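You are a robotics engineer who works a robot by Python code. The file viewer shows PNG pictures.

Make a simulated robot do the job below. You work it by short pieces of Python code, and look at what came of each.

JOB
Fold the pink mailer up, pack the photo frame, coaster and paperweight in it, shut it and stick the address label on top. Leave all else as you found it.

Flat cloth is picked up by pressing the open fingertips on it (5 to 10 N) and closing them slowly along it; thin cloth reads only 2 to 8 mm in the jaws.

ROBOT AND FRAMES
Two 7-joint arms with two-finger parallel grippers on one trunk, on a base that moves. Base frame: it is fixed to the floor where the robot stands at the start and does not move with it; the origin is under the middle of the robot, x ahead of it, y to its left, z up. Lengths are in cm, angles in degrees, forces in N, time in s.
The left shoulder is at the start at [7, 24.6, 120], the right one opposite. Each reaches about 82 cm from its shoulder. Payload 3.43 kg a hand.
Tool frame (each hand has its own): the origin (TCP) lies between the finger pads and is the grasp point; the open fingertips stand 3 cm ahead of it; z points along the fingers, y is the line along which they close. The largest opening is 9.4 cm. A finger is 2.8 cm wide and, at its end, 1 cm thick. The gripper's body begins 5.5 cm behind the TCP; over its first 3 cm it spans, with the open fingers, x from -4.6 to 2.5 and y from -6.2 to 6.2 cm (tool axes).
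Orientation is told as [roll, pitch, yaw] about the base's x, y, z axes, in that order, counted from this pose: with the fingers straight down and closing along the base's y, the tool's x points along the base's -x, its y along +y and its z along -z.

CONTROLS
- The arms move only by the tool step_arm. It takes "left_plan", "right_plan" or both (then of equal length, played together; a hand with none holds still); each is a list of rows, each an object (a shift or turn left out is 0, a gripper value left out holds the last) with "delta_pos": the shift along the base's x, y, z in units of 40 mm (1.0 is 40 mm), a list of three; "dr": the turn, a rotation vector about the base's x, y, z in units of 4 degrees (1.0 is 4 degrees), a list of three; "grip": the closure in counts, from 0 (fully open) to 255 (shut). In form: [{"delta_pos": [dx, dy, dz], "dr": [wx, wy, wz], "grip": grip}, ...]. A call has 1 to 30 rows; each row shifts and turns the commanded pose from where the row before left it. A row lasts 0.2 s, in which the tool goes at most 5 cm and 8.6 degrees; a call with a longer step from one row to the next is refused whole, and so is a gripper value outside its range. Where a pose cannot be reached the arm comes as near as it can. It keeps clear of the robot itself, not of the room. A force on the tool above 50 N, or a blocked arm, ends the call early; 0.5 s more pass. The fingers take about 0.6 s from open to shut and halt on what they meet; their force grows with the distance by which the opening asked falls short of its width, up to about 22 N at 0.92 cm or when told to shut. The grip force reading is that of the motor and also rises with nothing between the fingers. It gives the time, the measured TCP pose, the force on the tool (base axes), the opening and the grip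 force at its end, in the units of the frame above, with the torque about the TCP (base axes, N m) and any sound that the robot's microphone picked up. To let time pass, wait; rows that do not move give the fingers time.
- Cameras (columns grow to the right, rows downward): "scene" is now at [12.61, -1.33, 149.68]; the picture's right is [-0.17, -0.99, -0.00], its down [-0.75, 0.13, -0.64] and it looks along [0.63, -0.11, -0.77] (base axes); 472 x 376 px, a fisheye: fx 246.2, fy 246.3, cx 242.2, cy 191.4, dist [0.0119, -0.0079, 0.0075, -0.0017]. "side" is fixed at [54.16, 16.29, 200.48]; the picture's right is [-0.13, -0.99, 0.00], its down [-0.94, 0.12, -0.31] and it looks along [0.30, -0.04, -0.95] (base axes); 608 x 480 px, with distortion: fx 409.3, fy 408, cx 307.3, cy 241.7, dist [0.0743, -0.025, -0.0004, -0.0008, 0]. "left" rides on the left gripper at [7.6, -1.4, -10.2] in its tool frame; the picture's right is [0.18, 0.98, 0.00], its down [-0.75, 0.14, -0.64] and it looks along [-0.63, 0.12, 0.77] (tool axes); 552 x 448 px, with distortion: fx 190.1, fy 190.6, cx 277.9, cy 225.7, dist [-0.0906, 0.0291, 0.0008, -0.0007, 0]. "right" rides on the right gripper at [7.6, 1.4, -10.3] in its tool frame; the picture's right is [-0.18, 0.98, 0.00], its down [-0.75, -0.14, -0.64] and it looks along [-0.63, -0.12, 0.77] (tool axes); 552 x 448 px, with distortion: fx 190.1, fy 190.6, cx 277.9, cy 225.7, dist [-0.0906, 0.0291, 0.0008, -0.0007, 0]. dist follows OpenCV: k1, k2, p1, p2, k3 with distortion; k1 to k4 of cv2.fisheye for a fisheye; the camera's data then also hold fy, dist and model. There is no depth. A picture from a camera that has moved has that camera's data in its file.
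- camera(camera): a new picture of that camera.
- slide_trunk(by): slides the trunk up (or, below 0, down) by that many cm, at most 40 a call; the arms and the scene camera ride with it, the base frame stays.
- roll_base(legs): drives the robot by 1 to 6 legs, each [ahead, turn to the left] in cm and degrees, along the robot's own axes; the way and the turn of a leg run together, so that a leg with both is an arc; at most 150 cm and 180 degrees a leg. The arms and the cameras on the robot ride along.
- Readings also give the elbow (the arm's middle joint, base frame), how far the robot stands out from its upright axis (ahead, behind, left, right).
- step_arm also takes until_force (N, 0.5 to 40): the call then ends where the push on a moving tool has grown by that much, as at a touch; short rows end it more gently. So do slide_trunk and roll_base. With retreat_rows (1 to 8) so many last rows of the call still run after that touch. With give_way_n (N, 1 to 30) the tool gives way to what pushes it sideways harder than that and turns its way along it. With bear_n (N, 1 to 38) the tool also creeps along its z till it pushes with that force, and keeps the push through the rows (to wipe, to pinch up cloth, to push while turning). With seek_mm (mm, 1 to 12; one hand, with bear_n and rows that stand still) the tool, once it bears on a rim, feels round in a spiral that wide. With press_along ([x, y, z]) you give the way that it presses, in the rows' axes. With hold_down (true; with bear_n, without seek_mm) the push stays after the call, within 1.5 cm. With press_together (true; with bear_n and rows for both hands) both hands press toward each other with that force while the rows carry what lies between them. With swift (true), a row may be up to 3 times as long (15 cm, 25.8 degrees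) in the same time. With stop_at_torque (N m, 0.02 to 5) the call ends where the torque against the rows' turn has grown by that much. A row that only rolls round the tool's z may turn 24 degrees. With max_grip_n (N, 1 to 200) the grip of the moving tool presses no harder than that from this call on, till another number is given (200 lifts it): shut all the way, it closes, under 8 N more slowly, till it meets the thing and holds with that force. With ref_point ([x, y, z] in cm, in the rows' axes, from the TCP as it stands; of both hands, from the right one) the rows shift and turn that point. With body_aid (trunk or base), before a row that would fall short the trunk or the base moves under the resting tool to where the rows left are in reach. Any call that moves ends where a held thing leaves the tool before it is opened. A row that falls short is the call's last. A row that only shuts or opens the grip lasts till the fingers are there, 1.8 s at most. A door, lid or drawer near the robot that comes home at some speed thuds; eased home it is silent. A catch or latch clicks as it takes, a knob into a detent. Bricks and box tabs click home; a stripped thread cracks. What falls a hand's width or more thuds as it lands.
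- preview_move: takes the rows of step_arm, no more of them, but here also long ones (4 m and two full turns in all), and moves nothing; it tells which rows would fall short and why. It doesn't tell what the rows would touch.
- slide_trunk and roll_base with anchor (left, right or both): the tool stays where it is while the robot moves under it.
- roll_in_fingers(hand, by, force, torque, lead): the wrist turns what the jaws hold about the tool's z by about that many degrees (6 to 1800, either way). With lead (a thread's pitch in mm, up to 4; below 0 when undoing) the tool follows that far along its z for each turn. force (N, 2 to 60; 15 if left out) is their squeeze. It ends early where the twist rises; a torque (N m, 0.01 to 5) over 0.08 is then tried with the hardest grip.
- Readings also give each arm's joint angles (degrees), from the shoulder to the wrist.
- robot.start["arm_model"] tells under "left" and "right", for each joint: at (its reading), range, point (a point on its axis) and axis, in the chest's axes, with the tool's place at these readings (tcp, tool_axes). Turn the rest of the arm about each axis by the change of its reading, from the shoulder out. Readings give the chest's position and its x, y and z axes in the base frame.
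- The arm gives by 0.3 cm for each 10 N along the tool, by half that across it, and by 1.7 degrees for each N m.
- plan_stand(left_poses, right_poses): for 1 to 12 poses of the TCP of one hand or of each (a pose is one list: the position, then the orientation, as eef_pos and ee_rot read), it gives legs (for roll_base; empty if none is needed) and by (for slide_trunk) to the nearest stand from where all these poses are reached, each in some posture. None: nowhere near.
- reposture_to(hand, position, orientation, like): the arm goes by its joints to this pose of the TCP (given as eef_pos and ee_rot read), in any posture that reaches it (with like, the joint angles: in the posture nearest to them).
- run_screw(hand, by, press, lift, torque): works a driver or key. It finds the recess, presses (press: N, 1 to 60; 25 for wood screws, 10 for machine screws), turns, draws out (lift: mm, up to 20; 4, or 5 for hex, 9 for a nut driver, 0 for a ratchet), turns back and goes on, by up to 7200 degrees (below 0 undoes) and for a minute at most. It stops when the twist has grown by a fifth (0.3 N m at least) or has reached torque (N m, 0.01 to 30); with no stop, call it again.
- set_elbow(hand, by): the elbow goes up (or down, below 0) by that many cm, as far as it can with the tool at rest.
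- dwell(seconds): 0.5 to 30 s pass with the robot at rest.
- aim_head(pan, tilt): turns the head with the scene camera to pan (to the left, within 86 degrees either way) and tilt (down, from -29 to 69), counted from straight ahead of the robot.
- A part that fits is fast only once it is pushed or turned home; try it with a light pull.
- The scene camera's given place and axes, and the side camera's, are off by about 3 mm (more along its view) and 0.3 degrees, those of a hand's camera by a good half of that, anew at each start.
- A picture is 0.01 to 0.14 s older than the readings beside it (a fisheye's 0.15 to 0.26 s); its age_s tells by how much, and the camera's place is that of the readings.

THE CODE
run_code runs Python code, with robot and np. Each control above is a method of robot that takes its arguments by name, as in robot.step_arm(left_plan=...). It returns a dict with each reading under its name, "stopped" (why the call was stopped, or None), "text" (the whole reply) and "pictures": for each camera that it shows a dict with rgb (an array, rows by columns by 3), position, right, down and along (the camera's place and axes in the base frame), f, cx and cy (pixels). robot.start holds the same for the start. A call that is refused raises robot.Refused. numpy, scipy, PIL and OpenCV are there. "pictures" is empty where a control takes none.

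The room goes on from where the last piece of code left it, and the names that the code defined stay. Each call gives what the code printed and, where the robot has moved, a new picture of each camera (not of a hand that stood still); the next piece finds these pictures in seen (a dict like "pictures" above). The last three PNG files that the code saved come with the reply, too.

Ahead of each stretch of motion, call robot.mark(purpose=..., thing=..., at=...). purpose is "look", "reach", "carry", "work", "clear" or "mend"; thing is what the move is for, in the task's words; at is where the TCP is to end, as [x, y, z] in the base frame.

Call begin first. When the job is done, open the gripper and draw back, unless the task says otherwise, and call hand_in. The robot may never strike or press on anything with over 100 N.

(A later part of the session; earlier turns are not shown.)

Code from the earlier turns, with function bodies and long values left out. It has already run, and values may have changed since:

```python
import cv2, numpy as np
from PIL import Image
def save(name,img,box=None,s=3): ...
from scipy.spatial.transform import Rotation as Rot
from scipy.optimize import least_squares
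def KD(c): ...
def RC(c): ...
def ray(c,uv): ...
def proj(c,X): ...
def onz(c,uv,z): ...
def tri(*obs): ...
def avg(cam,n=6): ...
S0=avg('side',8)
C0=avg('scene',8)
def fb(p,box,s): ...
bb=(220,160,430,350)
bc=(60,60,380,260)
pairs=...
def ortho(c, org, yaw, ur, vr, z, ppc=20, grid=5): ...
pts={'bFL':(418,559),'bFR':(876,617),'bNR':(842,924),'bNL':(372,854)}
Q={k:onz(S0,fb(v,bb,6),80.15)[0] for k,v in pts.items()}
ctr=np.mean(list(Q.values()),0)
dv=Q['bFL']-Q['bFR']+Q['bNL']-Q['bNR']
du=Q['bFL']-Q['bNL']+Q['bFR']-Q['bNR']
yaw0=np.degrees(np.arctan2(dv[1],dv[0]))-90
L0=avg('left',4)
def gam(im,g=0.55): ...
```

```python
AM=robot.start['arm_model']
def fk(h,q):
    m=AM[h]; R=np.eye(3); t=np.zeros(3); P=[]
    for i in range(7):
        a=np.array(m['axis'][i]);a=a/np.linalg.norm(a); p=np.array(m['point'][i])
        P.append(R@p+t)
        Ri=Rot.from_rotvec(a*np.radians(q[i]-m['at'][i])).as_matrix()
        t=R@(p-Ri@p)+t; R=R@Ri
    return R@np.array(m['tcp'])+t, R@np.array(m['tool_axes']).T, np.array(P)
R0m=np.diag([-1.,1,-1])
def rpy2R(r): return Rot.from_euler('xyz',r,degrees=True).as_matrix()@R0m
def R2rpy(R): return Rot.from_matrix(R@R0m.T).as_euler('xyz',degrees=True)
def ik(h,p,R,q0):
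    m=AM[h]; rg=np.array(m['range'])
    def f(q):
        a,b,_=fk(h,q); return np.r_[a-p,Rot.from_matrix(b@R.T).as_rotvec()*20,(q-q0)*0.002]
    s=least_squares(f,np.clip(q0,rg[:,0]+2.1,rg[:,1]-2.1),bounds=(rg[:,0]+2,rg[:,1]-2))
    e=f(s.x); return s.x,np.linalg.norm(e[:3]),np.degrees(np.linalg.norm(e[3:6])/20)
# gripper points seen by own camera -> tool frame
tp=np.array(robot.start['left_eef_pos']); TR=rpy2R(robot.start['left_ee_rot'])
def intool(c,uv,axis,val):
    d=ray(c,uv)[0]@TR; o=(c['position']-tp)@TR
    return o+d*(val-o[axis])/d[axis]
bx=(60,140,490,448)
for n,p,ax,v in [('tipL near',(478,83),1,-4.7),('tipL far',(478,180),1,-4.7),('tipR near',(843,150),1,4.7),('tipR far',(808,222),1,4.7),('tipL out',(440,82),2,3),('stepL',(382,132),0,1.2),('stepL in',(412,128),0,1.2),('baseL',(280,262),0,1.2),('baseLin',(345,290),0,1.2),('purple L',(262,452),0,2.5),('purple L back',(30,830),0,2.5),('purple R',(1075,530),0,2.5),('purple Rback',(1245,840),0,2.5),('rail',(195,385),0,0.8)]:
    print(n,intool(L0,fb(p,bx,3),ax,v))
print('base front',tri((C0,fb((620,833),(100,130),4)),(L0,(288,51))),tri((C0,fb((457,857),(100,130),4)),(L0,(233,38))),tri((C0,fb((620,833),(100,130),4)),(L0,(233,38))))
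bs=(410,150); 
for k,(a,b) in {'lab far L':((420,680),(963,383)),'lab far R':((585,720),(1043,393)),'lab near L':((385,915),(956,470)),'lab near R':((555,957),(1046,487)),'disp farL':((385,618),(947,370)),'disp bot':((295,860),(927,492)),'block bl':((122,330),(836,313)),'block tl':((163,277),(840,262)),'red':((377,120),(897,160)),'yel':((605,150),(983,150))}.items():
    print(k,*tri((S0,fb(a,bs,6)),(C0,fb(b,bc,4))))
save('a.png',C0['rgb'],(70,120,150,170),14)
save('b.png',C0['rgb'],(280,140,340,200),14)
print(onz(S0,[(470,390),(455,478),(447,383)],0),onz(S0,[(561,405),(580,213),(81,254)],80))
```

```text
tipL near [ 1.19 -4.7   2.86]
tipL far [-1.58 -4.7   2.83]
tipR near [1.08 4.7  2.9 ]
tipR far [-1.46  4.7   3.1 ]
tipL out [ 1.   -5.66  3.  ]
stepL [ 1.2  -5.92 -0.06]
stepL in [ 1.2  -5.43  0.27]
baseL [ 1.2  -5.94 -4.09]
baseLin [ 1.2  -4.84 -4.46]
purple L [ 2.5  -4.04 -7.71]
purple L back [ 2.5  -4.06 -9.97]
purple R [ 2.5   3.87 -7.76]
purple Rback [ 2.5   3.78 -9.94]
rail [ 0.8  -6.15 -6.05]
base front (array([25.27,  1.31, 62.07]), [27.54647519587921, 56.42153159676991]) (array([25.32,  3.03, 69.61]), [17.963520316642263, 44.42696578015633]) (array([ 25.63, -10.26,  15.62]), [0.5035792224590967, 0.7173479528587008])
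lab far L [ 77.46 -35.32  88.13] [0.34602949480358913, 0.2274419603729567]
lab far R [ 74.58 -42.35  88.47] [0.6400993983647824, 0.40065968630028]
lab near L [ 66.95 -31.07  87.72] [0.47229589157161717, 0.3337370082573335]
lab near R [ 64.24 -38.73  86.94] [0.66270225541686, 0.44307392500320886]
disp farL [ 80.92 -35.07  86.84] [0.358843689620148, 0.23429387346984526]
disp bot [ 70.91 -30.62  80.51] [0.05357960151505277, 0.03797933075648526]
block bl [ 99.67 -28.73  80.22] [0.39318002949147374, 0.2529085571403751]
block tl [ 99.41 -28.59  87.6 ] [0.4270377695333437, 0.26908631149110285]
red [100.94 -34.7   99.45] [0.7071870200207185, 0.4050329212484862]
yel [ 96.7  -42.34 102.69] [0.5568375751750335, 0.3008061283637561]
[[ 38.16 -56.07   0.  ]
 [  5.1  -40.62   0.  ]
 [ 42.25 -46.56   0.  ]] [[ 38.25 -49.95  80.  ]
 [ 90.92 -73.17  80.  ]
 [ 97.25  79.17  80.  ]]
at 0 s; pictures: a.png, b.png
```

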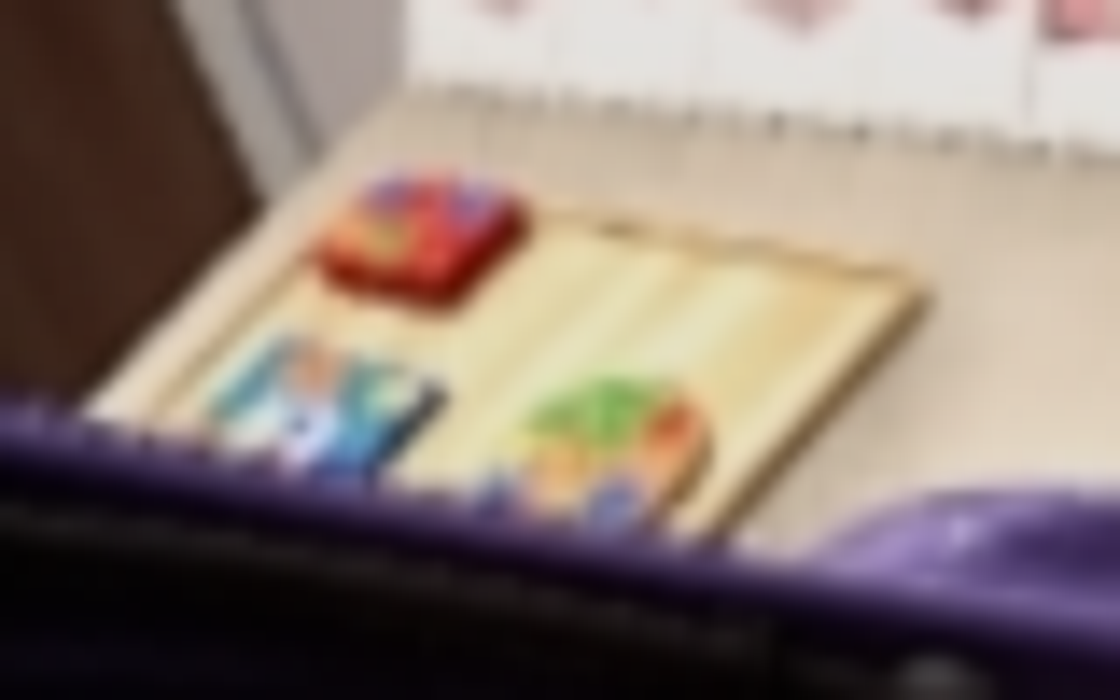

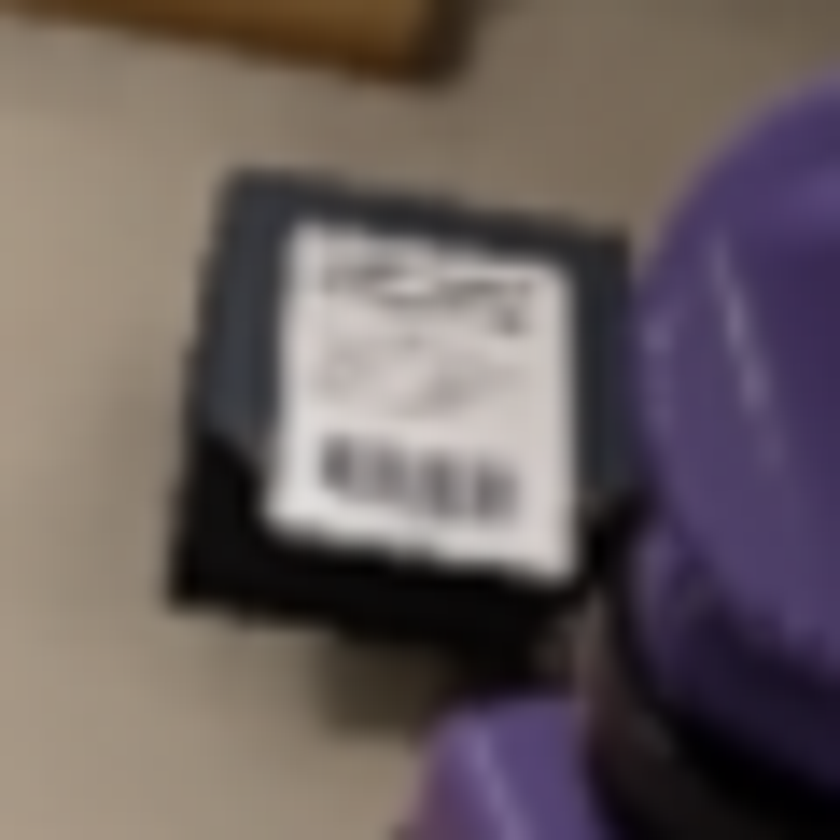

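```python
def Rz(a): return Rot.from_euler('z',a,degrees=True).as_matrix()
def Rx(a): return Rot.from_euler('x',a,degrees=True).as_matrix()
def Ry(a): return Rot.from_euler('y',a,degrees=True).as_matrix()
def unit(v): v=np.array(v,float); return v/np.linalg.norm(v)
def frame(z,x):
    z=unit(z); x=np.array(x,float); x=unit(x-z*(x@z)); return np.c_[x,np.cross(z,x),z]
BO=np.array([79.13,8.05,80.0]); BY=-15.4
def W(p): return BO+Rz(BY)@np.array(p,float)
def Bf(p): return (np.array(p,float)-BO)@Rz(BY)
def pose(p,R,off=(0,0,3)):
    Rw=Rz(BY)@R; return W(p)-Rw@np.array(off,float),Rw
sd=lambda a:np.sin(np.radians(a)); cd=lambda a:np.cos(np.radians(a))
K={'L1':('left',pose((-13.3,7,-1),frame((sd(40),0,-cd(40)),(0,1,0)),(0,0,3))),
   'L2':('left',pose((-7.65,6,3),frame((0,0,-1),(0,1,0)))),
   'Lside':('left',pose((0,24,1),frame((0,-1,-1),(-1,0,0)))),
   'Lear':('left',pose((10,17,3),frame((0,-1,-1),(-1,0,0)))),
   'Rhold':('right',pose((0,-6,0),frame((0,.25,-1),(-1,0,0)))),
   'Rflap0':('right',pose((20,-10,6),frame((0,1,-.25),(-1,0,0)))),
   'Rflap1':('right',pose((5,-10,12),frame((0,1,0),(0,0,-1)))),
   'Rear':('right',pose((10,-17,3),frame((0,1,-1),(-1,0,0)))),
   'Rside':('right',pose((0,-24,1),frame((0,1,-1),(-1,0,0)))),
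   'Lpw':('left',(np.array([118.,55.5,84]),frame((sd(20),0,-cd(20)),(-1,0.4,0)))),
   'Rlab':('right',(np.array([65.5,-35,88]),frame((0.9*.9,-.37*.9,-.3),(-.37,-.9,0))))}
def stand(D,side,head): 
    p=W((-D,side,0)); return np.array([p[0],p[1],head])
def tochest(P,zc,ps):
    Rr=Rz(P[2]); return (ps[0]-np.array([P[0],P[1],zc]))@Rr, Rr.T@ps[1]
for D,side,head,zc in [(44,0,-15.4,120),(42,0,-15.4,112),(42,-3,-8,112),(40,0,-12,115)]:
    P=stand(D,side,head); print('stand',P,zc)
    for k,(h,ps) in K.items():
        p,R=tochest(P,zc,ps); q,e,a=ik(h,p,R,np.array(AM[h]['at'])); _,_,J=fk(h,q)
        print('  %-7s'%k,q.round(0),'err %.1f %.1f'%(e,a),'elb',J[3].round(0),'wr',J[5].round(0))
def rows_to(p0,R0,p1,R1):
    return {'delta_pos':list(map(float,(p1-p0)/4)),'dr':list(map(float,Rot.from_matrix(R1@R0.T).as_rotvec(degrees=True)/4))}
st=robot.start
P=stand(42,0,-15.4)
for k in ['L1','Rflap0']:
    h,ps=K[k]; p,R=tochest(P,118,ps); p=p+np.array([0.14,0,120.06])
    r=robot.preview_move(**{h+'_plan':[rows_to(np.array(st[h+'_eef_pos']),rpy2R(st[h+'_ee_rot']),p,R)]})
    print(k,r['text'])
```

```text
stand [ 36.71  19.73 -15.4 ] 120
  L1      [ 105.  -21.   31.  131. -116.  -89.  109.] err 0.0 0.0 elb [33. 13.  4.] wr [ 17.   7. -24.]
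  L2      [124.  -1.  32. 117. -60. -32.   4.] err 0.0 0.0 elb [32. 22. 14.] wr [ 36.   6. -15.]
  Lside   [103.  60.  32.  96.  -4. -46. -13.] err 0.0 0.0 elb [23. 49.  1.] wr [ 44.  40. -23.]
  Lear    [ 95.  42.  43.  78.   4. -51.  -4.] err 0.0 0.0 elb [30. 42.  0.] wr [ 54.  33. -21.]
  Rhold   [116.   3.  24. 103. -28. -18.  44.] err 0.0 0.0 elb [ 34. -25.  10.] wr [ 44. -11. -19.]
  Rflap0  [ 66.  11.  66.  11.  41. -99.   2.] err 0.8 2.1 elb [ 33. -28. -13.] wr [ 63. -31. -28.]
  Rflap1  [  97.   31.   22.   82. -152.   90.   -1.] err 0.0 0.0 elb [ 32. -39.   0.] wr [ 49. -32. -28.]
  Rear    [ 96.  41.  41.  78.   5. -51.  -6.] err 0.0 0.0 elb [ 30. -42.   0.] wr [ 54. -33. -21.]
  Rside   [104.  59.  30.  96.  -2. -46. -14.] err 0.0 0.0 elb [ 23. -49.   1.] wr [ 44. -40. -23.]
  Lpw     [ 77.  30.  34.  11. -10. -53. -22.] err 1.9 3.9 elb [32. 38. -8.] wr [ 60.  53. -18.]
  Rlab    [ 168.   81.  -29.  128. -162.  -60.   30.] err 3.4 23.7 elb [ 10. -53.   3.] wr [ 31. -38. -19.]
stand [ 38.64  19.2  -15.4 ] 112
  L1      [ 122.  -21.   45.  142. -103.  -86.  107.] err 0.8 1.6 elb [30. 12. 12.] wr [ 15.   6. -17.]
  L2      [135.   7.  40. 126. -50. -42.   3.] err 0.0 0.0 elb [29. 27. 19.] wr [34.  6. -7.]
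  Lside   [128.  67.  18. 109. -13. -50.   1.] err 0.0 0.0 elb [18. 51.  5.] wr [ 42.  40. -15.]
  Lear    [112.  47.  36.  92.  -0. -51.   4.] err 0.0 0.0 elb [27. 45.  6.] wr [ 52.  33. -13.]
  Rhold   [131.   7.  26. 114. -25. -23.  47.] err 0.0 0.0 elb [ 31. -27.  17.] wr [ 42. -11. -11.]
  Rflap0  [ 83.  30.  58.  50.  39. -82.  -4.] err 0.0 0.0 elb [ 33. -37.  -5.] wr [ 62. -31. -21.]
  Rflap1  [ 113.   39.   20.   99. -152.   82.    6.] err 0.0 0.0 elb [ 29. -42.   7.] wr [ 47. -32. -20.]
  Rear    [113.  47.  35.  92.   1. -51.   3.] err 0.0 0.0 elb [ 27. -45.   6.] wr [ 52. -33. -13.]
  Rside   [129.  67.  17. 109. -12. -50.  -0.] err 0.0 0.0 elb [ 18. -51.   5.] wr [ 42. -40. -15.]
  Lpw     [ 93.  36.  28.  26. -13. -59. -16.] err 0.0 0.0 elb [31. 41. -1.] wr [ 61.  54. -10.]
  Rlab    [ 114.    3.  -38.  134. -162. -117.  157.] err 0.0 0.0 elb [ 34. -28.  10.] wr [ 22. -43. -18.]
stand [37.84 16.31 -8.  ] 112
  L1      [ 124.  -21.   43.  142. -111.  -81.  102.] err 1.1 2.0 elb [30. 12. 13.] wr [ 16.   7. -17.]
  L2      [133.   7.  42. 123. -49. -45.  -3.] err 0.0 0.0 elb [30. 26. 18.] wr [35.  5. -7.]
  Lside   [117.  57.  28. 100.  -4. -55.  -3.] err 0.0 0.0 elb [23. 48.  5.] wr [ 47.  37. -15.]
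  Lear    [106.  38.  41.  82.   5. -59.   3.] err 0.0 0.0 elb [31. 41.  5.] wr [ 56.  29. -13.]
  Rhold   [134.   7.  23. 119. -24. -18.  50.] err 0.0 0.0 elb [ 30. -27.  18.] wr [ 41. -14. -11.]
  Rflap0  [ 88.  41.  53.  64.  40. -72. -12.] err 0.0 0.0 elb [ 30. -42.  -2.] wr [ 58. -36. -21.]
  Rflap1  [ 118.   48.   16.  106. -150.   76.    4.] err 0.0 0.0 elb [ 26. -46.   7.] wr [ 43. -35. -20.]
  Rear    [120.  56.  29. 101.  -4. -44.   5.] err 0.0 0.0 elb [ 23. -48.   6.] wr [ 48. -36. -13.]
  Rside   [156.  78.  -9. 117. -24. -47.   8.] err 0.0 0.0 elb [ 12. -53.   4.] wr [ 37. -42. -15.]
  Lpw     [ 85.  25.  35.  11. -14. -61. -19.] err 2.0 4.6 elb [34. 35. -5.] wr [ 64.  48. -10.]
  Rlab    [ 118.   15.  -40.  140. -162. -123.  152.] err 0.0 0.0 elb [ 32. -34.  11.] wr [ 17. -43. -18.]
stand [ 40.57  18.67 -12.  ] 115
  L1      [ 112.  -21.   41.  140. -107.  -95.  109.] err 0.0 0.0 elb [32. 12.  8.] wr [ 13.   6. -19.]
  L2      [132.   0.  40. 125. -55. -37.   6.] err 0.0 0.0 elb [30. 23. 18.] wr [ 33.   4. -10.]
  Lside   [117.  63.  24. 108. -11. -46.  -5.] err 0.0 0.0 elb [21. 50.  4.] wr [ 42.  37. -18.]
  Lear    [106.  44.  40.  91.  -1. -48.   1.] err 0.0 0.0 elb [29. 43.  4.] wr [ 52.  30. -16.]
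  Rhold   [130.   5.  21. 120. -28. -13.  47.] err 0.0 0.0 elb [ 31. -26.  16.] wr [ 39. -14. -14.]
  Rflap0  [ 83.  38.  54.  59.  40. -77. -12.] err 0.0 0.0 elb [ 31. -40.  -5.] wr [ 58. -35. -24.]
  Rflap1  [ 112.   45.   17.  102. -153.   80.    1.] err 0.0 0.0 elb [ 28. -44.   5.] wr [ 43. -35. -23.]
  Rear    [113.  54.  31.  98.  -3. -45.  -1.] err 0.0 0.0 elb [ 25. -47.   5.] wr [ 48. -35. -16.]
  Rside   [135.  76.   7. 113. -21. -47.   0.] err 0.0 0.0 elb [ 14. -53.   3.] wr [ 38. -42. -18.]
  Lpw     [ 91.  33.  29.  27. -14. -55. -17.] err 0.0 0.0 elb [32. 39. -2.] wr [ 62.  51. -13.]
  Rlab    [ 111.   17.  -37.  133. -162. -125.  153.] err 0.0 0.0 elb [ 33. -35.   8.] wr [ 18. -44. -21.]
L1 left hand would fall short: row 1 (row 1: the arm would meet the robot's body; short by 3.0 cm and 12.0 degrees; another posture of the arm reaches the last pose; with body_aid the robot looks for a place from which the rows are in reach)
Rflap0 every row is in reach
at 0 s; pictures: scene, side
```

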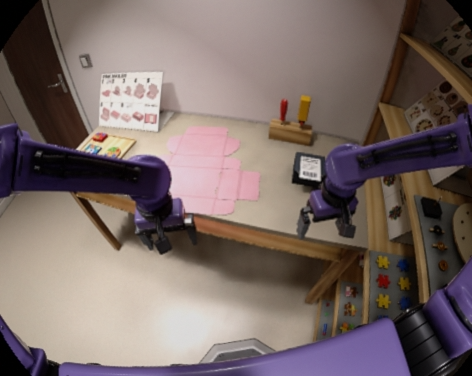

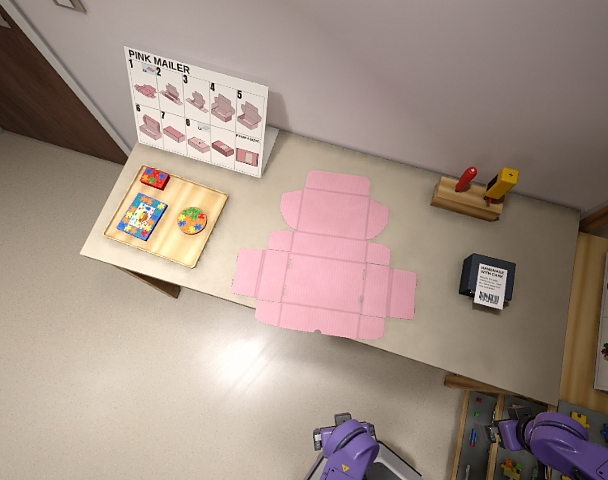

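```python
def Lfront(inc,lean):
    # closing direction in the u-w plane; inc = pitch from vertical, lean = wrist to the left
    return Ry(-inc)@Rx(-lean)@frame((0,0,-1),(0,1,0))
print(Lfront(40,25))
def prev_at(P,zc,h,pss):
    p0=np.array(st[h+'_eef_pos']);R0_=rpy2R(st[h+'_ee_rot']); rows=[]
    for ps in pss:
        p,R=tochest(P,zc,ps); p=p+np.array([0.14,0,120.06]); rows.append(rows_to(p0,R0_,p,R)); p0,R0_=p,R
    return robot.preview_move(**{h+'_plan':rows})['text']
for D,zc in [(44,118),(46,118),(48,118),(44,124)]:
  for inc,lean in [(35,0),(35,25),(45,25),(45,40)]:
    P=stand(D,0,-15.4)
    ps=pose((-13.3,7,-1.5),Lfront(inc,lean),(0,0,3))
    p,R=tochest(P,zc,ps); q,e,a=ik('left',p,R,np.array(AM['left']['at']))
    print(D,zc,inc,lean,q.round(0),round(e,1),prev_at(P,zc,'left',[ps])[:110])
```

```text
[[ 0.27  0.77  0.58]
 [ 0.91  0.   -0.42]
 [-0.32  0.64 -0.69]]
44 118 35 0 [ 113.  -19.   34.  134. -117.  -78.  103.] 0.0 every row is in reach
44 118 35 25 [ 112.  -20.   15.  139. -162.  -82.  130.] 0.0 every row is in reach
44 118 45 25 [ 100.   -8.   16.  138. -157. -100.  119.] 0.0 every row is in reach
44 118 45 40 [  95.   16.   12.  134.  -65.   84. -124.] 0.0 left hand would fall short: row 1 (row 1: joint 4 at its end (1 is at the shoulder); short by 12.4 cm and 61.0
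46 118 35 0 [ 112.  -15.   33.  133. -119.  -76.   98.] 0.0 every row is in reach
46 118 35 25 [ -13.   49.  134.  137. -162.  -61.  -14.] 0.0 every row is in reach
46 118 45 25 [ 102.   -5.   16.  136. -161.  -94.  115.] 0.0 every row is in reach
46 118 45 40 [  98.   13.   11.  132.  -64.   83. -119.] 0.0 every row is in reach
48 118 35 0 [ 112.  -12.   32.  131. -121.  -73.   94.] 0.0 every row is in reach
48 118 35 25 [116. -21.  12. 135. -30.  74. -88.] 0.0 every row is in reach
48 118 45 25 [ 105.   -8.   15.  134. -162.  -90.  118.] 0.0 every row is in reach
48 118 45 40 [ 101.   10.   10.  130.  -62.   81. -114.] 0.0 every row is in reach
44 124 35 0 [  99.  -21.   26.  125. -122.  -80.  104.] 0.0 every row is in reach
44 124 35 25 [  98.  -21.    9.  128. -162.  -85.  131.] 0.0 every row is in reach
44 124 45 25 [  89.  -13.   11.  126. -158. -100.  123.] 0.0 every row is in reach
44 124 45 40 [  83.   19.   15.  122.  -68.   81. -124.] 0.0 left hand would fall short: row 1 (row 1: joint 2, 5 at its end (1 is at the shoulder); short by 2.7 cm and 11
at 0 s; pictures: scene, side
```

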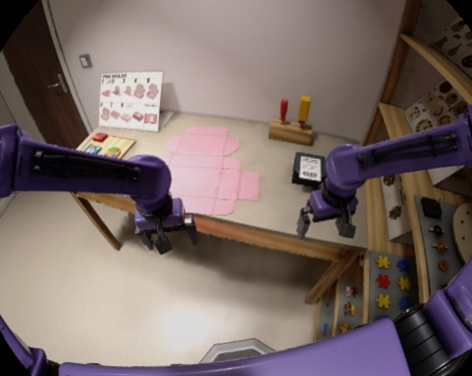

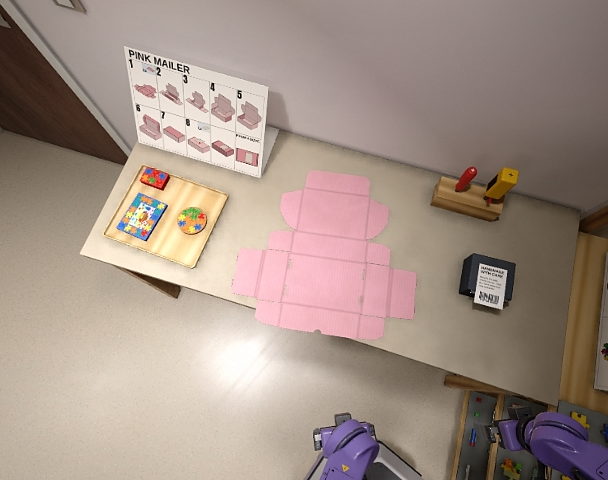

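```python
def sim_legs(P,legs):
    x,y,a=P
    for s,t in legs:
        if abs(t)<1e-6: c=s
        else: c=2*s/np.radians(t)*np.sin(np.radians(t)/2)
        x+=c*cd(a+t/2); y+=c*sd(a+t/2); a+=t
    return np.array([x,y,a])
Pt=stand(44,0,-15.4); Pc=np.array(st['robot x, y, heading'])
f=lambda v:(sim_legs(Pc,[(6,v[0]),(v[1],0),(8,Pt[2]-Pc[2]-v[0])])-Pt)[:2]
v=least_squares(f,[35,28]).x
legs=[[6,float(v[0])],[float(v[1]),0],[8,float(Pt[2]-Pc[2]-v[0])]]; print(legs,Pt)
robot.mark(purpose='reach',thing='pink mailer',at=[float(x) for x in W((-12,7,15))])
last=robot.roll_base(legs=legs); print(last['text'])
```

```text
[[6, 35.383458477735225], [28.977630435488376, 0], [8, -50.883458477735225]] [ 36.71  19.73 -15.4 ]
t: 6.2
left_eef_pos: [78.66, 18.77, 102.85]
left_ee_rot: [0.1, -0.1, -15.1]
left_contact_force: [1.2, 0.2, 0.5]
left_torque: [-0.02, -0.02, 0.01]
left_gripper_width: 9.38
left_finger_force: 0.0
left_joint angles: [153.6, 3.8, 28.1, 118.1, -10.2, -49.0, 54.6]
left_elbow: [64.06, 38.51, 144.53]
right_eef_pos: [66.62, -14.45, 102.69]
right_ee_rot: [-0.1, -0.1, -15.1]
right_contact_force: [-0.4, 0.0, 0.0]
right_torque: [0.02, 0.0, -0.01]
right_gripper_width: 9.4
right_finger_force: 0.0
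right_joint angles: [165.0, 24.4, 6.3, 131.2, -26.4, -49.2, 44.0]
right_elbow: [42.65, -19.26, 144.77]
trunk travel left (down, up): [-78.0, 6.0]
robot x, y, heading: [36.05, 20.24, -15.2]
stands out: [47.2, 27.2, 32.0, 43.1]
chest position: [36.12, 20.06, 120.08]
chest axes: [[0.9657, -0.2598, 0.0002], [0.2598, 0.9657, -0.0003], [-0.0001, 0.0004, 1.0]]
head pan, tilt: [-9.9, 50.0]
at 6 s; pictures: scene, right, left, side
```

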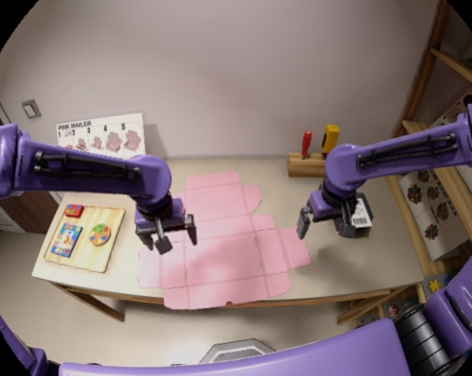

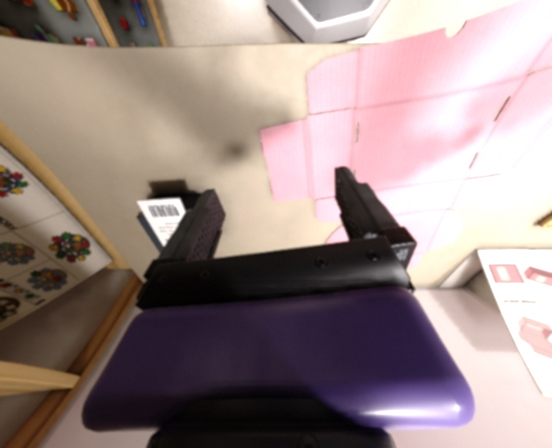

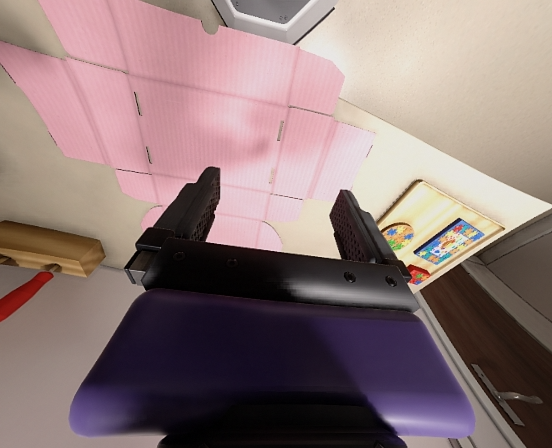

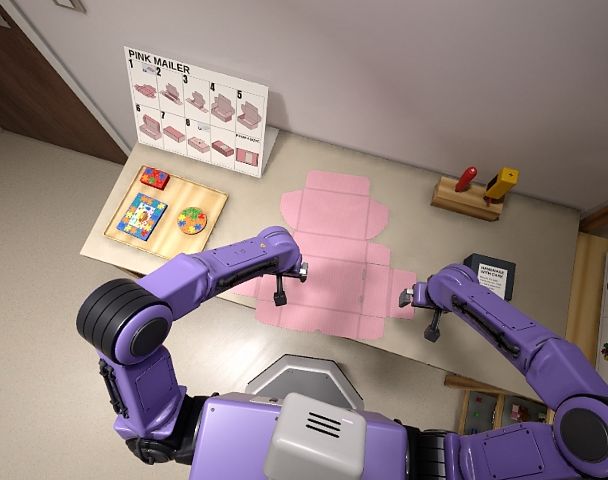

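```python
L1=avg('left',6); R1=avg('right',6); C1=avg('scene',6); S1=avg('side',4)
def con(im,lo=110,hi=250):
    g=im.astype(float); return np.clip((g-lo)/(hi-lo)*255,0,255).astype(np.uint8)
for n,c in [('a',L1),('b',R1),('c',C1)]:
    Image.fromarray(con(ortho(c,BO,BY,(-18,18),(-30,30),80.15,24,5))).save(n+'.png')
```

```text
at 6 s; pictures: a.png, b.png, c.png
```

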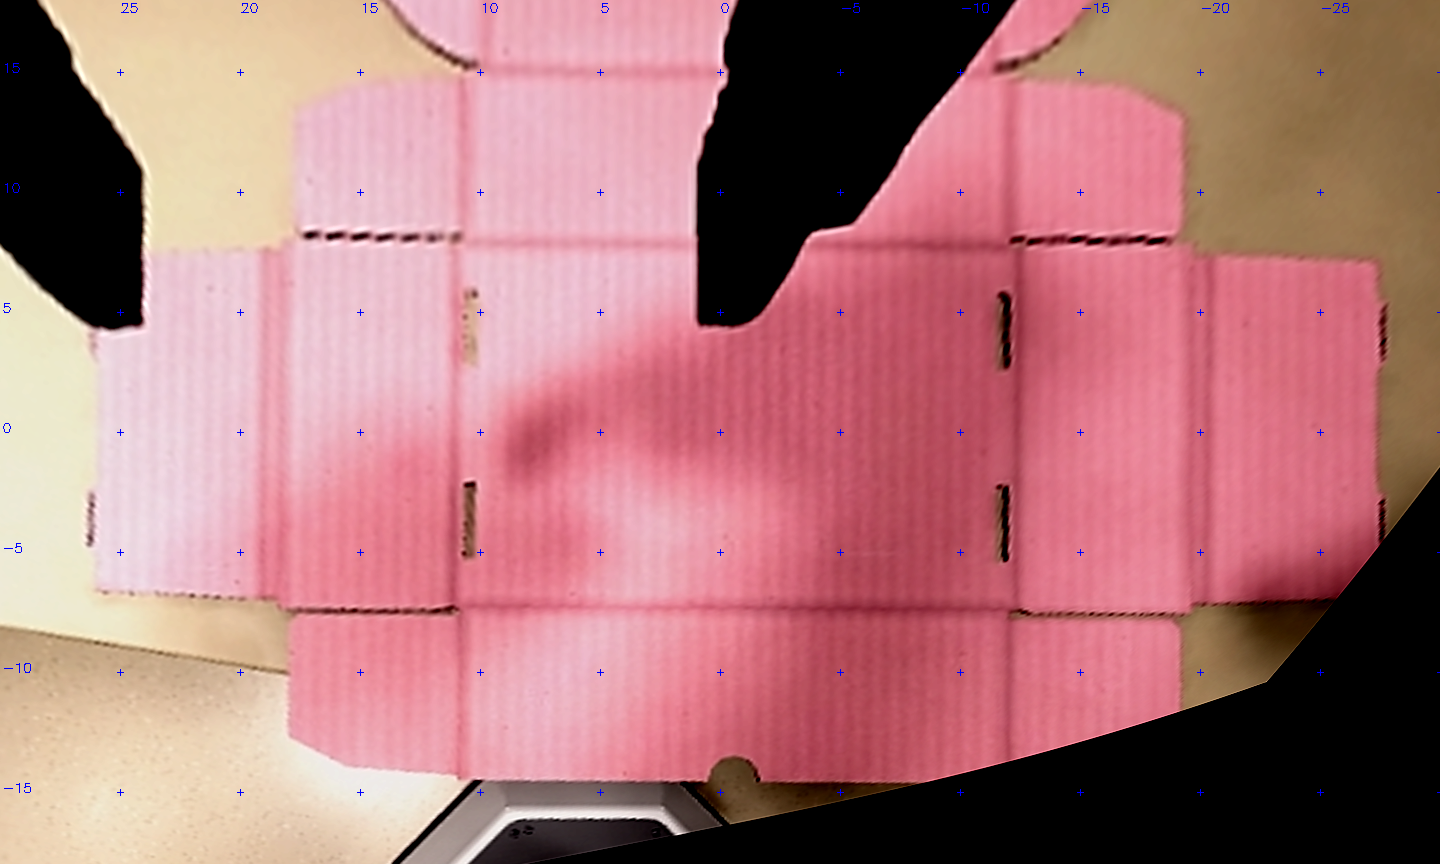

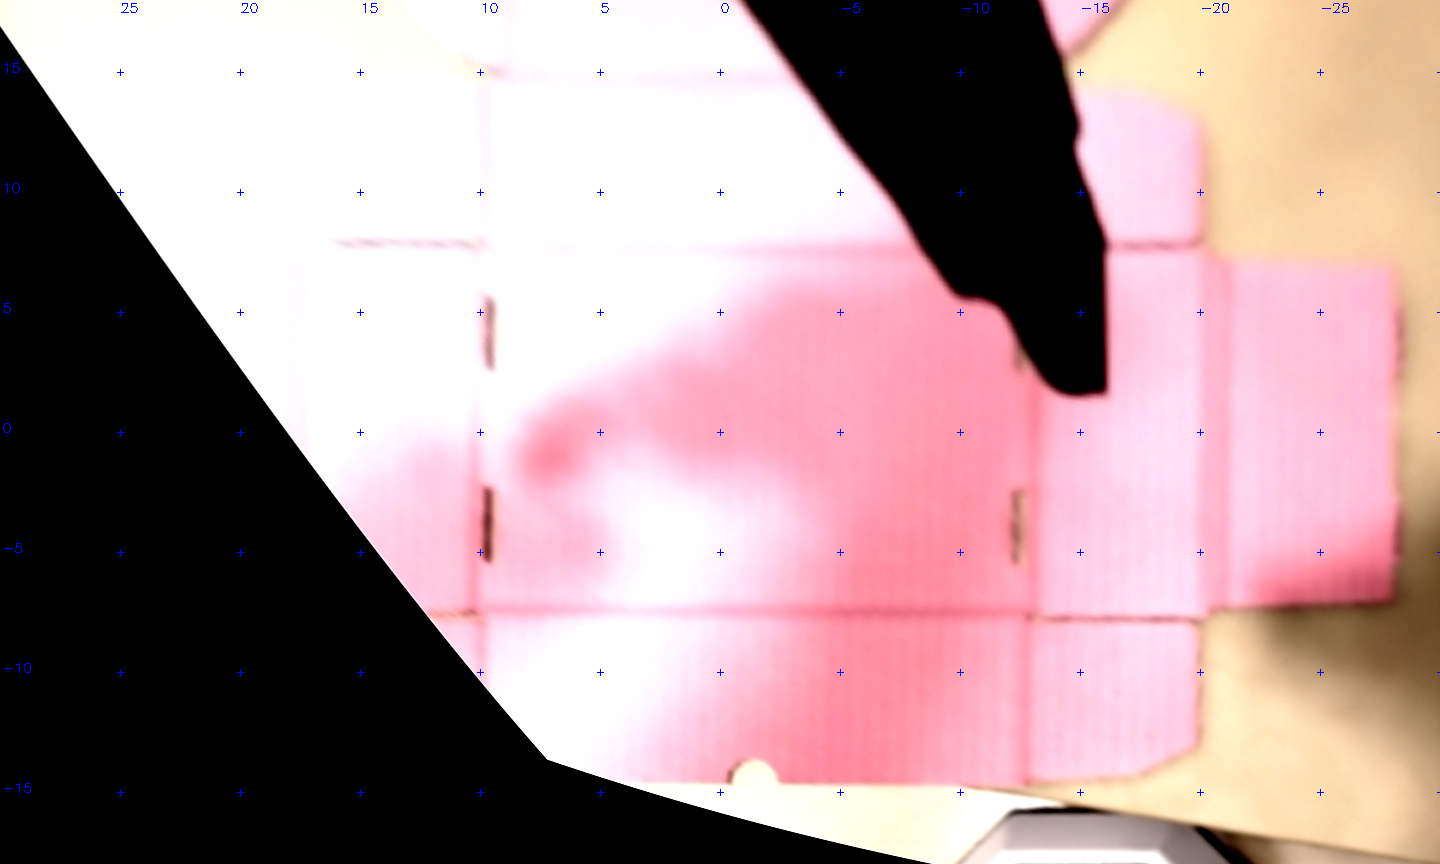

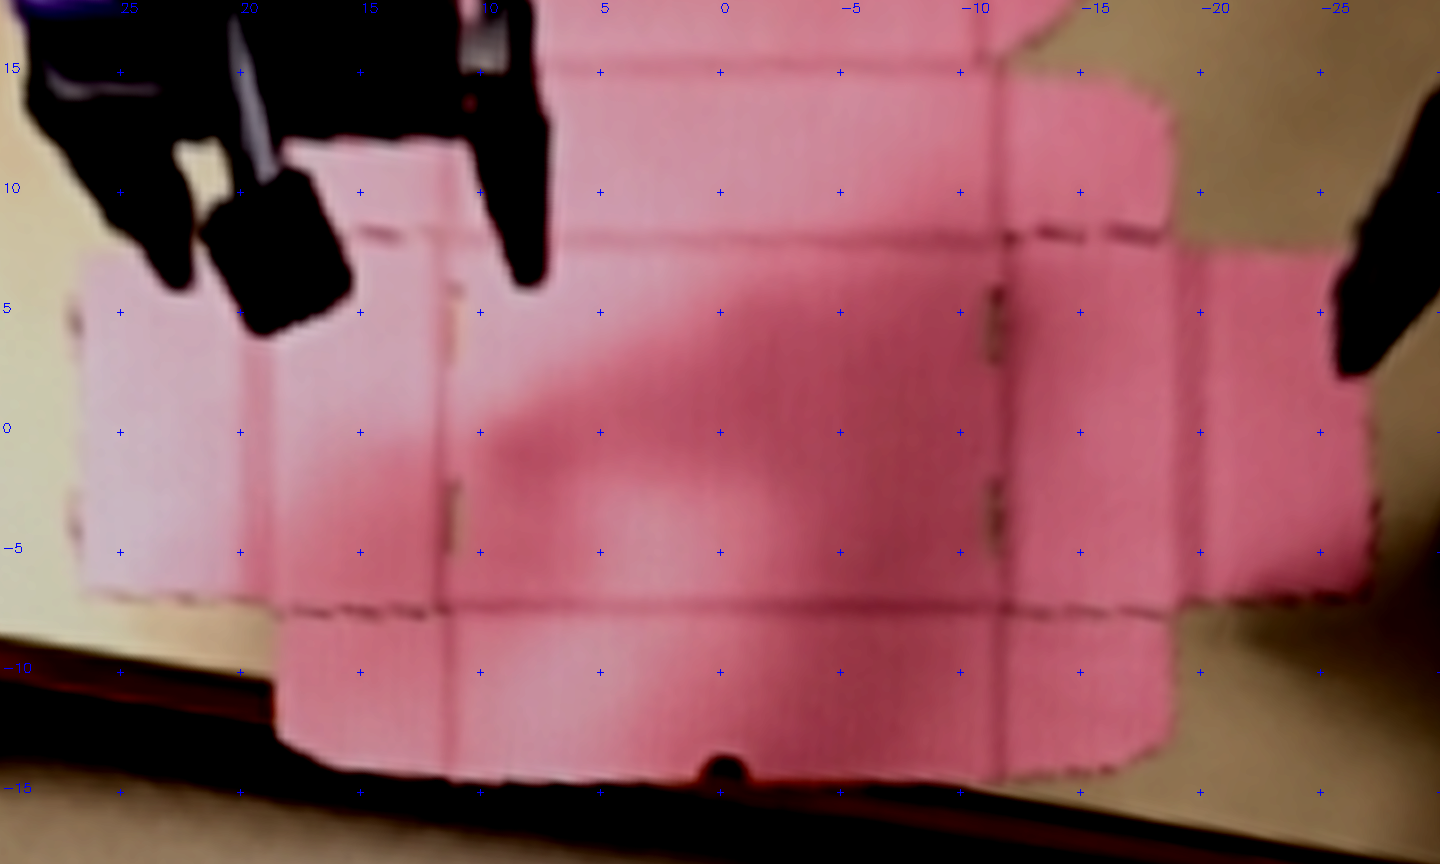

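```python
from scipy.spatial.transform import Slerp, RotationSpline
from scipy.interpolate import PchipInterpolator
HS=('left','right'); cmd={}; grip={'left':9.4,'right':9.4}
def meas(h,r=None):
    r=r or last; return np.array(r[h+'_eef_pos'],float),rpy2R(r[h+'_ee_rot'])
def sync(*hs):
    for h in hs or HS: cmd[h]=meas(h)
sync()
def gcount(w): return float(np.clip(round(255*(1-w/9.4)),0,255))
def ang(Ra,Rb): return np.degrees(np.linalg.norm(Rot.from_matrix(Ra@Rb.T).as_rotvec()))
def wp(p,R,g=None,off=(0,0,3)):
    a,b=pose(p,R,off); return (a,b,g)
def track(h,wps,vmax,wmax,ts=None):
    P=[cmd[h][0]]+[w[0] for w in wps]; Rs=[cmd[h][1]]+[w[1] for w in wps]; G=[grip[h]]
    for w in wps: G.append(G[-1] if w[2] is None else w[2])
    if ts is None:
        d=[max(np.linalg.norm(P[i+1]-P[i])/vmax,ang(Rs[i+1],Rs[i])/wmax,abs(G[i+1]-G[i])/3.0,1e-3) for i in range(len(wps))]
        T=np.r_[0,np.cumsum(d)]; n=T[-1]; T=T/T[-1]
    else: T=np.r_[0,ts]; n=1
    fp=PchipInterpolator(T,np.array(P)); sl=Slerp(T,Rot.from_matrix(Rs))
    return (lambda t:(fp(t),sl(np.clip(t,0,1)).as_matrix(),float(np.interp(t,T,G)))),n
def plan(L=None,R=None,v=3.5,w=7.0,n=None,ease=0.5,tl=None,tr=None):
    F={};N=2
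    for h,wps,ts in (('left',L,tl),('right',R,tr)):
        if wps: F[h],k=track(h,wps,v,w,ts); N=max(N,int(np.ceil(k)))
    N=n or N
    while True:
        s=np.linspace(0,1,N+1); s=(1-ease)*s+ease*(3*s**2-2*s**3); out={};ok=True
        for h,f in F.items():
            ps=[f(t) for t in s]; out[h]=ps
            for a,b in zip(ps[:-1],ps[1:]):
                if np.linalg.norm(b[0]-a[0])>min(4.8,v*1.35) or ang(a[1],b[1])>min(8.4,w*1.35): ok=False
        if ok: return out
        N+=1
def torows(ps):
    return [dict(rows_to(a[0],a[1],b[0],b[1]),grip=gcount(b[2])) for a,b in zip(ps[:-1],ps[1:])]
def pv(pl):
    n=len(next(iter(pl.values())))-1; k=int(np.ceil(n/30))
    idx=sorted(set(list(range(0,n+1,k))+[n]))
    t=robot.preview_move(**{h+'_plan':torows([ps[i] for i in idx]) for h,ps in pl.items()})['text']; print('preview(%d rows):'%n,t); return t.strip()=='every row is in reach' or 'fall short' not in t
def show(r=None):
    r=r or last
    print('t',r['t'],'stopped:',r['stopped'],[ (k,r[k]) for k in r if 'sound' in k or 'heard' in k])
    for h in HS:
        p,R=meas(h,r); Rb=Rz(BY).T@R
        print(' ',h[0],'tip',Bf(p+3*R[:,2]),'z',Rb[:,2],'x',Rb[:,0],'F',np.array(r[h+'_contact_force'])@Rz(BY),'T',np.array(r[h+'_torque'])@Rz(BY),'w',r[h+'_gripper_width'],'gf',r[h+'_finger_force'],'dev %.2f %.1f'%(np.linalg.norm(p-cmd[h][0]),ang(R,cmd[h][1])),'q',np.array(r[h+'_joint angles']).round(0))
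    std=('t:','left_','right_','trunk travel','robot x','stands out','chest ','head pan')
    for l in r['text'].split('\n'):
        if l.strip() and not l.startswith(std): print('  >>',l)
def run(pl,hold=0,**kw):
    global last
    pl={h:ps+[ps[-1]]*hold for h,ps in pl.items()}
    n=len(next(iter(pl.values())))-1; k=int(np.ceil(n/30)); cuts=np.linspace(0,n,k+1).round().astype(int)
    for a,b in zip(cuts[:-1],cuts[1:]):
        last=robot.step_arm(**{h+'_plan':torows(ps[a:b+1]) for h,ps in pl.items()},**kw)
        for h,ps in pl.items(): cmd[h]=(ps[b][0],ps[b][1]); grip[h]=ps[b][2]
        if last['stopped']:
            show(); sync(*pl.keys()); return False
        if b<n:
            for l in last['text'].split('\n'):
                if 'click' in l or 'sound' in l or 'short' in l: print('  >>',l)
    show(); return True
def mark(purpose,thing,p): robot.mark(purpose=purpose,thing=thing,at=[round(float(x),1) for x in p])
BO=W((0.3,-0.6,0)); BO[2]=79.7
DN=frame((0,0,-1),(-1,0,0))
Lw=[wp((-17.5,8,9),Lfront(22,0),9.4,(0,-4.7,3)),wp((-16.6,8,1),Lfront(35,0),9.4,(0,-4.7,3)),wp((-13.6,8,-3.5),Lfront(35,0),9.4,(0,-4.7,3))]
Rw=[wp((0,-9,9),DN,0),wp((0.5,-6.5,1.8),DN,0)]
pl=plan(Lw,Rw)
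if pv(pl):
    mark('reach','pink mailer: front wall (right hand holds the floor down)',Lw[-1][0]); run(pl)
```

```text
preview(18 rows): every row is in reach
t 10.4 stopped: None []
  l tip [-9.69  7.96 -1.  ] z [ 0.57  0.   -0.82] x [-0.  1.  0.] F [ 0.44 -0.09  0.1 ] T [-0.01  0.03 -0.01] w 9.38 gf 0.1 dev 0.21 0.4 q [ 109.  -12.   30.  128. -123.  -72.   93.]
  r tip [ 0.5  -6.27  1.87] z [ 0.  0. -1.] x [-1. -0. -0.] F [ 1.18 -0.51 -1.  ] T [ 0.01 -0.01 -0.05] w 0.01 gf 16.8 dev 0.23 0.2 q [121.  -8.  22.  99. -26. -31.  57.]
  >> left joints allow a turn about the tool's z of: [30.0, -160.0]
  >> right joints allow a turn about the tool's z of: [70.0, -270.0]
at 10 s; pictures: scene, right, left, side
```

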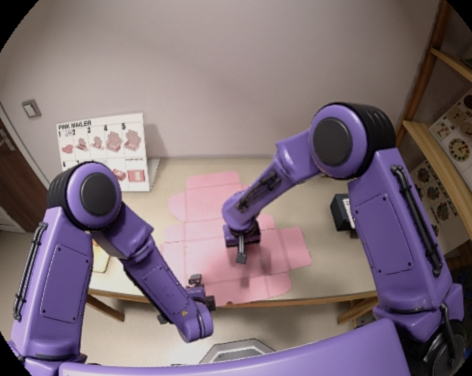

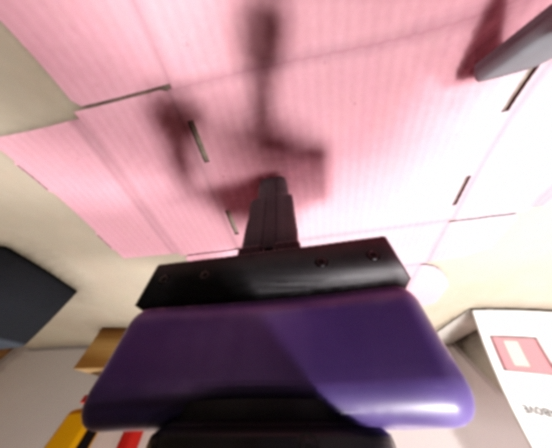

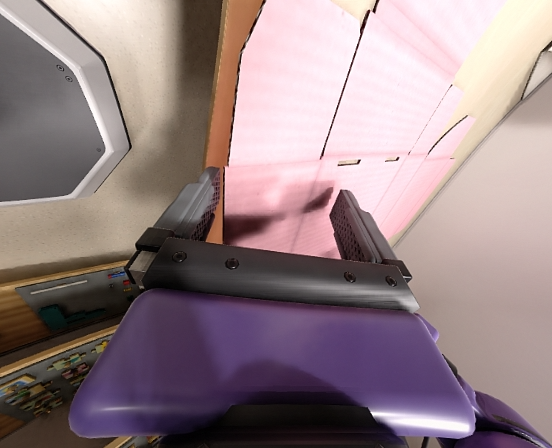

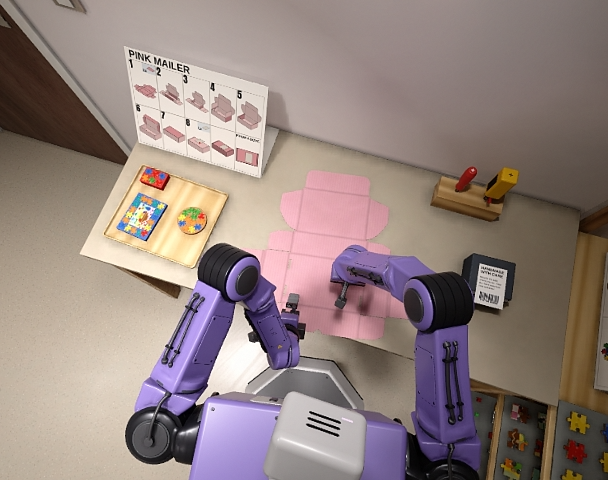

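```python
R2=avg('right',4)
mark('work','hold the pink mailer down',W((0.5,-6.3,3)))
sync('right')
pl=plan(R=[wp((0.5,-6.3,-0.8),DN,0)],n=12,ease=0)
run(pl,until_force=4)
print(last['text'])
R3=avg('right',4); L3=avg('left',4)
zt=meas('right')[0][2]-3; print('tip z',zt)
Image.fromarray(con(ortho(R2,BO,BY,(-14,16),(-30,20),zt+0.05,28,5))).save('a.png')
Image.fromarray(con(ortho(L3,BO,BY,(-18,12),(0,30),zt+0.05,35,5))).save('b.png')
save('c.png',L3['rgb'],(180,0,480,260),4)
```

```text
t 12.5 stopped: stopped in row 8 (right hand): the force on the tool changed by as much as was asked; the commanded pose now lies on the row's line, as far along as the tool got []
  l tip [-9.71  8.   -0.99] z [ 0.57  0.   -0.82] x [-0.  1.  0.] F [ 1.22 -0.29 -0.6 ] T [0.   0.03 0.02] w 9.38 gf 0.2 dev 0.18 0.4 q [ 109.  -12.   30.  128. -123.  -72.   93.]
  r tip [ 0.55 -6.42  0.57] z [ 0.  0. -1.] x [-1. -0. -0.] F [0.51 0.04 0.3 ] T [ 0.01 -0.04 -0.01] w 0.01 gf 17.2 dev 1.38 0.2 q [119.  -9.  21.  98. -26. -29.  56.]
  >> right joints allow a turn about the tool's z of: [70.0, -260.0]
  >> stopped in row 8 (right hand): the force on the tool changed by as much as was asked; the commanded pose now lies on the row's line, as far along as the tool got
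t: 12.5
left_eef_pos: [70.38, 18.13, 81.18]
left_ee_rot: [34.6, 0.0, -105.3]
left_contact_force: [1.1, -0.6, -0.6]
left_torque: [0.01, 0.03, 0.02]
left_gripper_width: 9.38
left_finger_force: 0.2
left_joint angles: [109.1, -12.2, 30.0, 127.7, -122.9, -72.4, 92.9]
left_elbow: [73.48, 27.9, 126.88]
right_eef_pos: [78.08, 1.05, 83.27]
right_ee_rot: [0.1, -0.1, -15.2]
right_contact_force: [0.5, -0.1, 0.3]
right_torque: [0.0, -0.04, -0.01]
right_gripper_width: 0.01
right_finger_force: 17.2
right_joint angles: [119.1, -9.1, 20.8, 97.9, -25.9, -29.4, 56.4]
right_elbow: [63.25, -7.1, 131.36]
right joints allow a turn about the tool's z of: [70.0, -260.0]
trunk travel left (down, up): [-78.0, 6.0]
robot x, y, heading: [36.05, 20.24, -15.1]
stands out: [51.3, 27.2, 31.1, 30.9]
chest position: [36.13, 20.02, 120.07]
chest axes: [[0.9657, -0.2595, 0.0001], [0.2595, 0.9657, 0.0], [-0.0001, 0.0, 1.0]]
head pan, tilt: [-9.9, 50.0]
stopped in row 8 (right hand): the force on the tool changed by as much as was asked; the commanded pose now lies on the row's line, as far along as the tool got
tip z 80.27
at 12 s; pictures: scene, right, side, a.png, b.png, c.png
```

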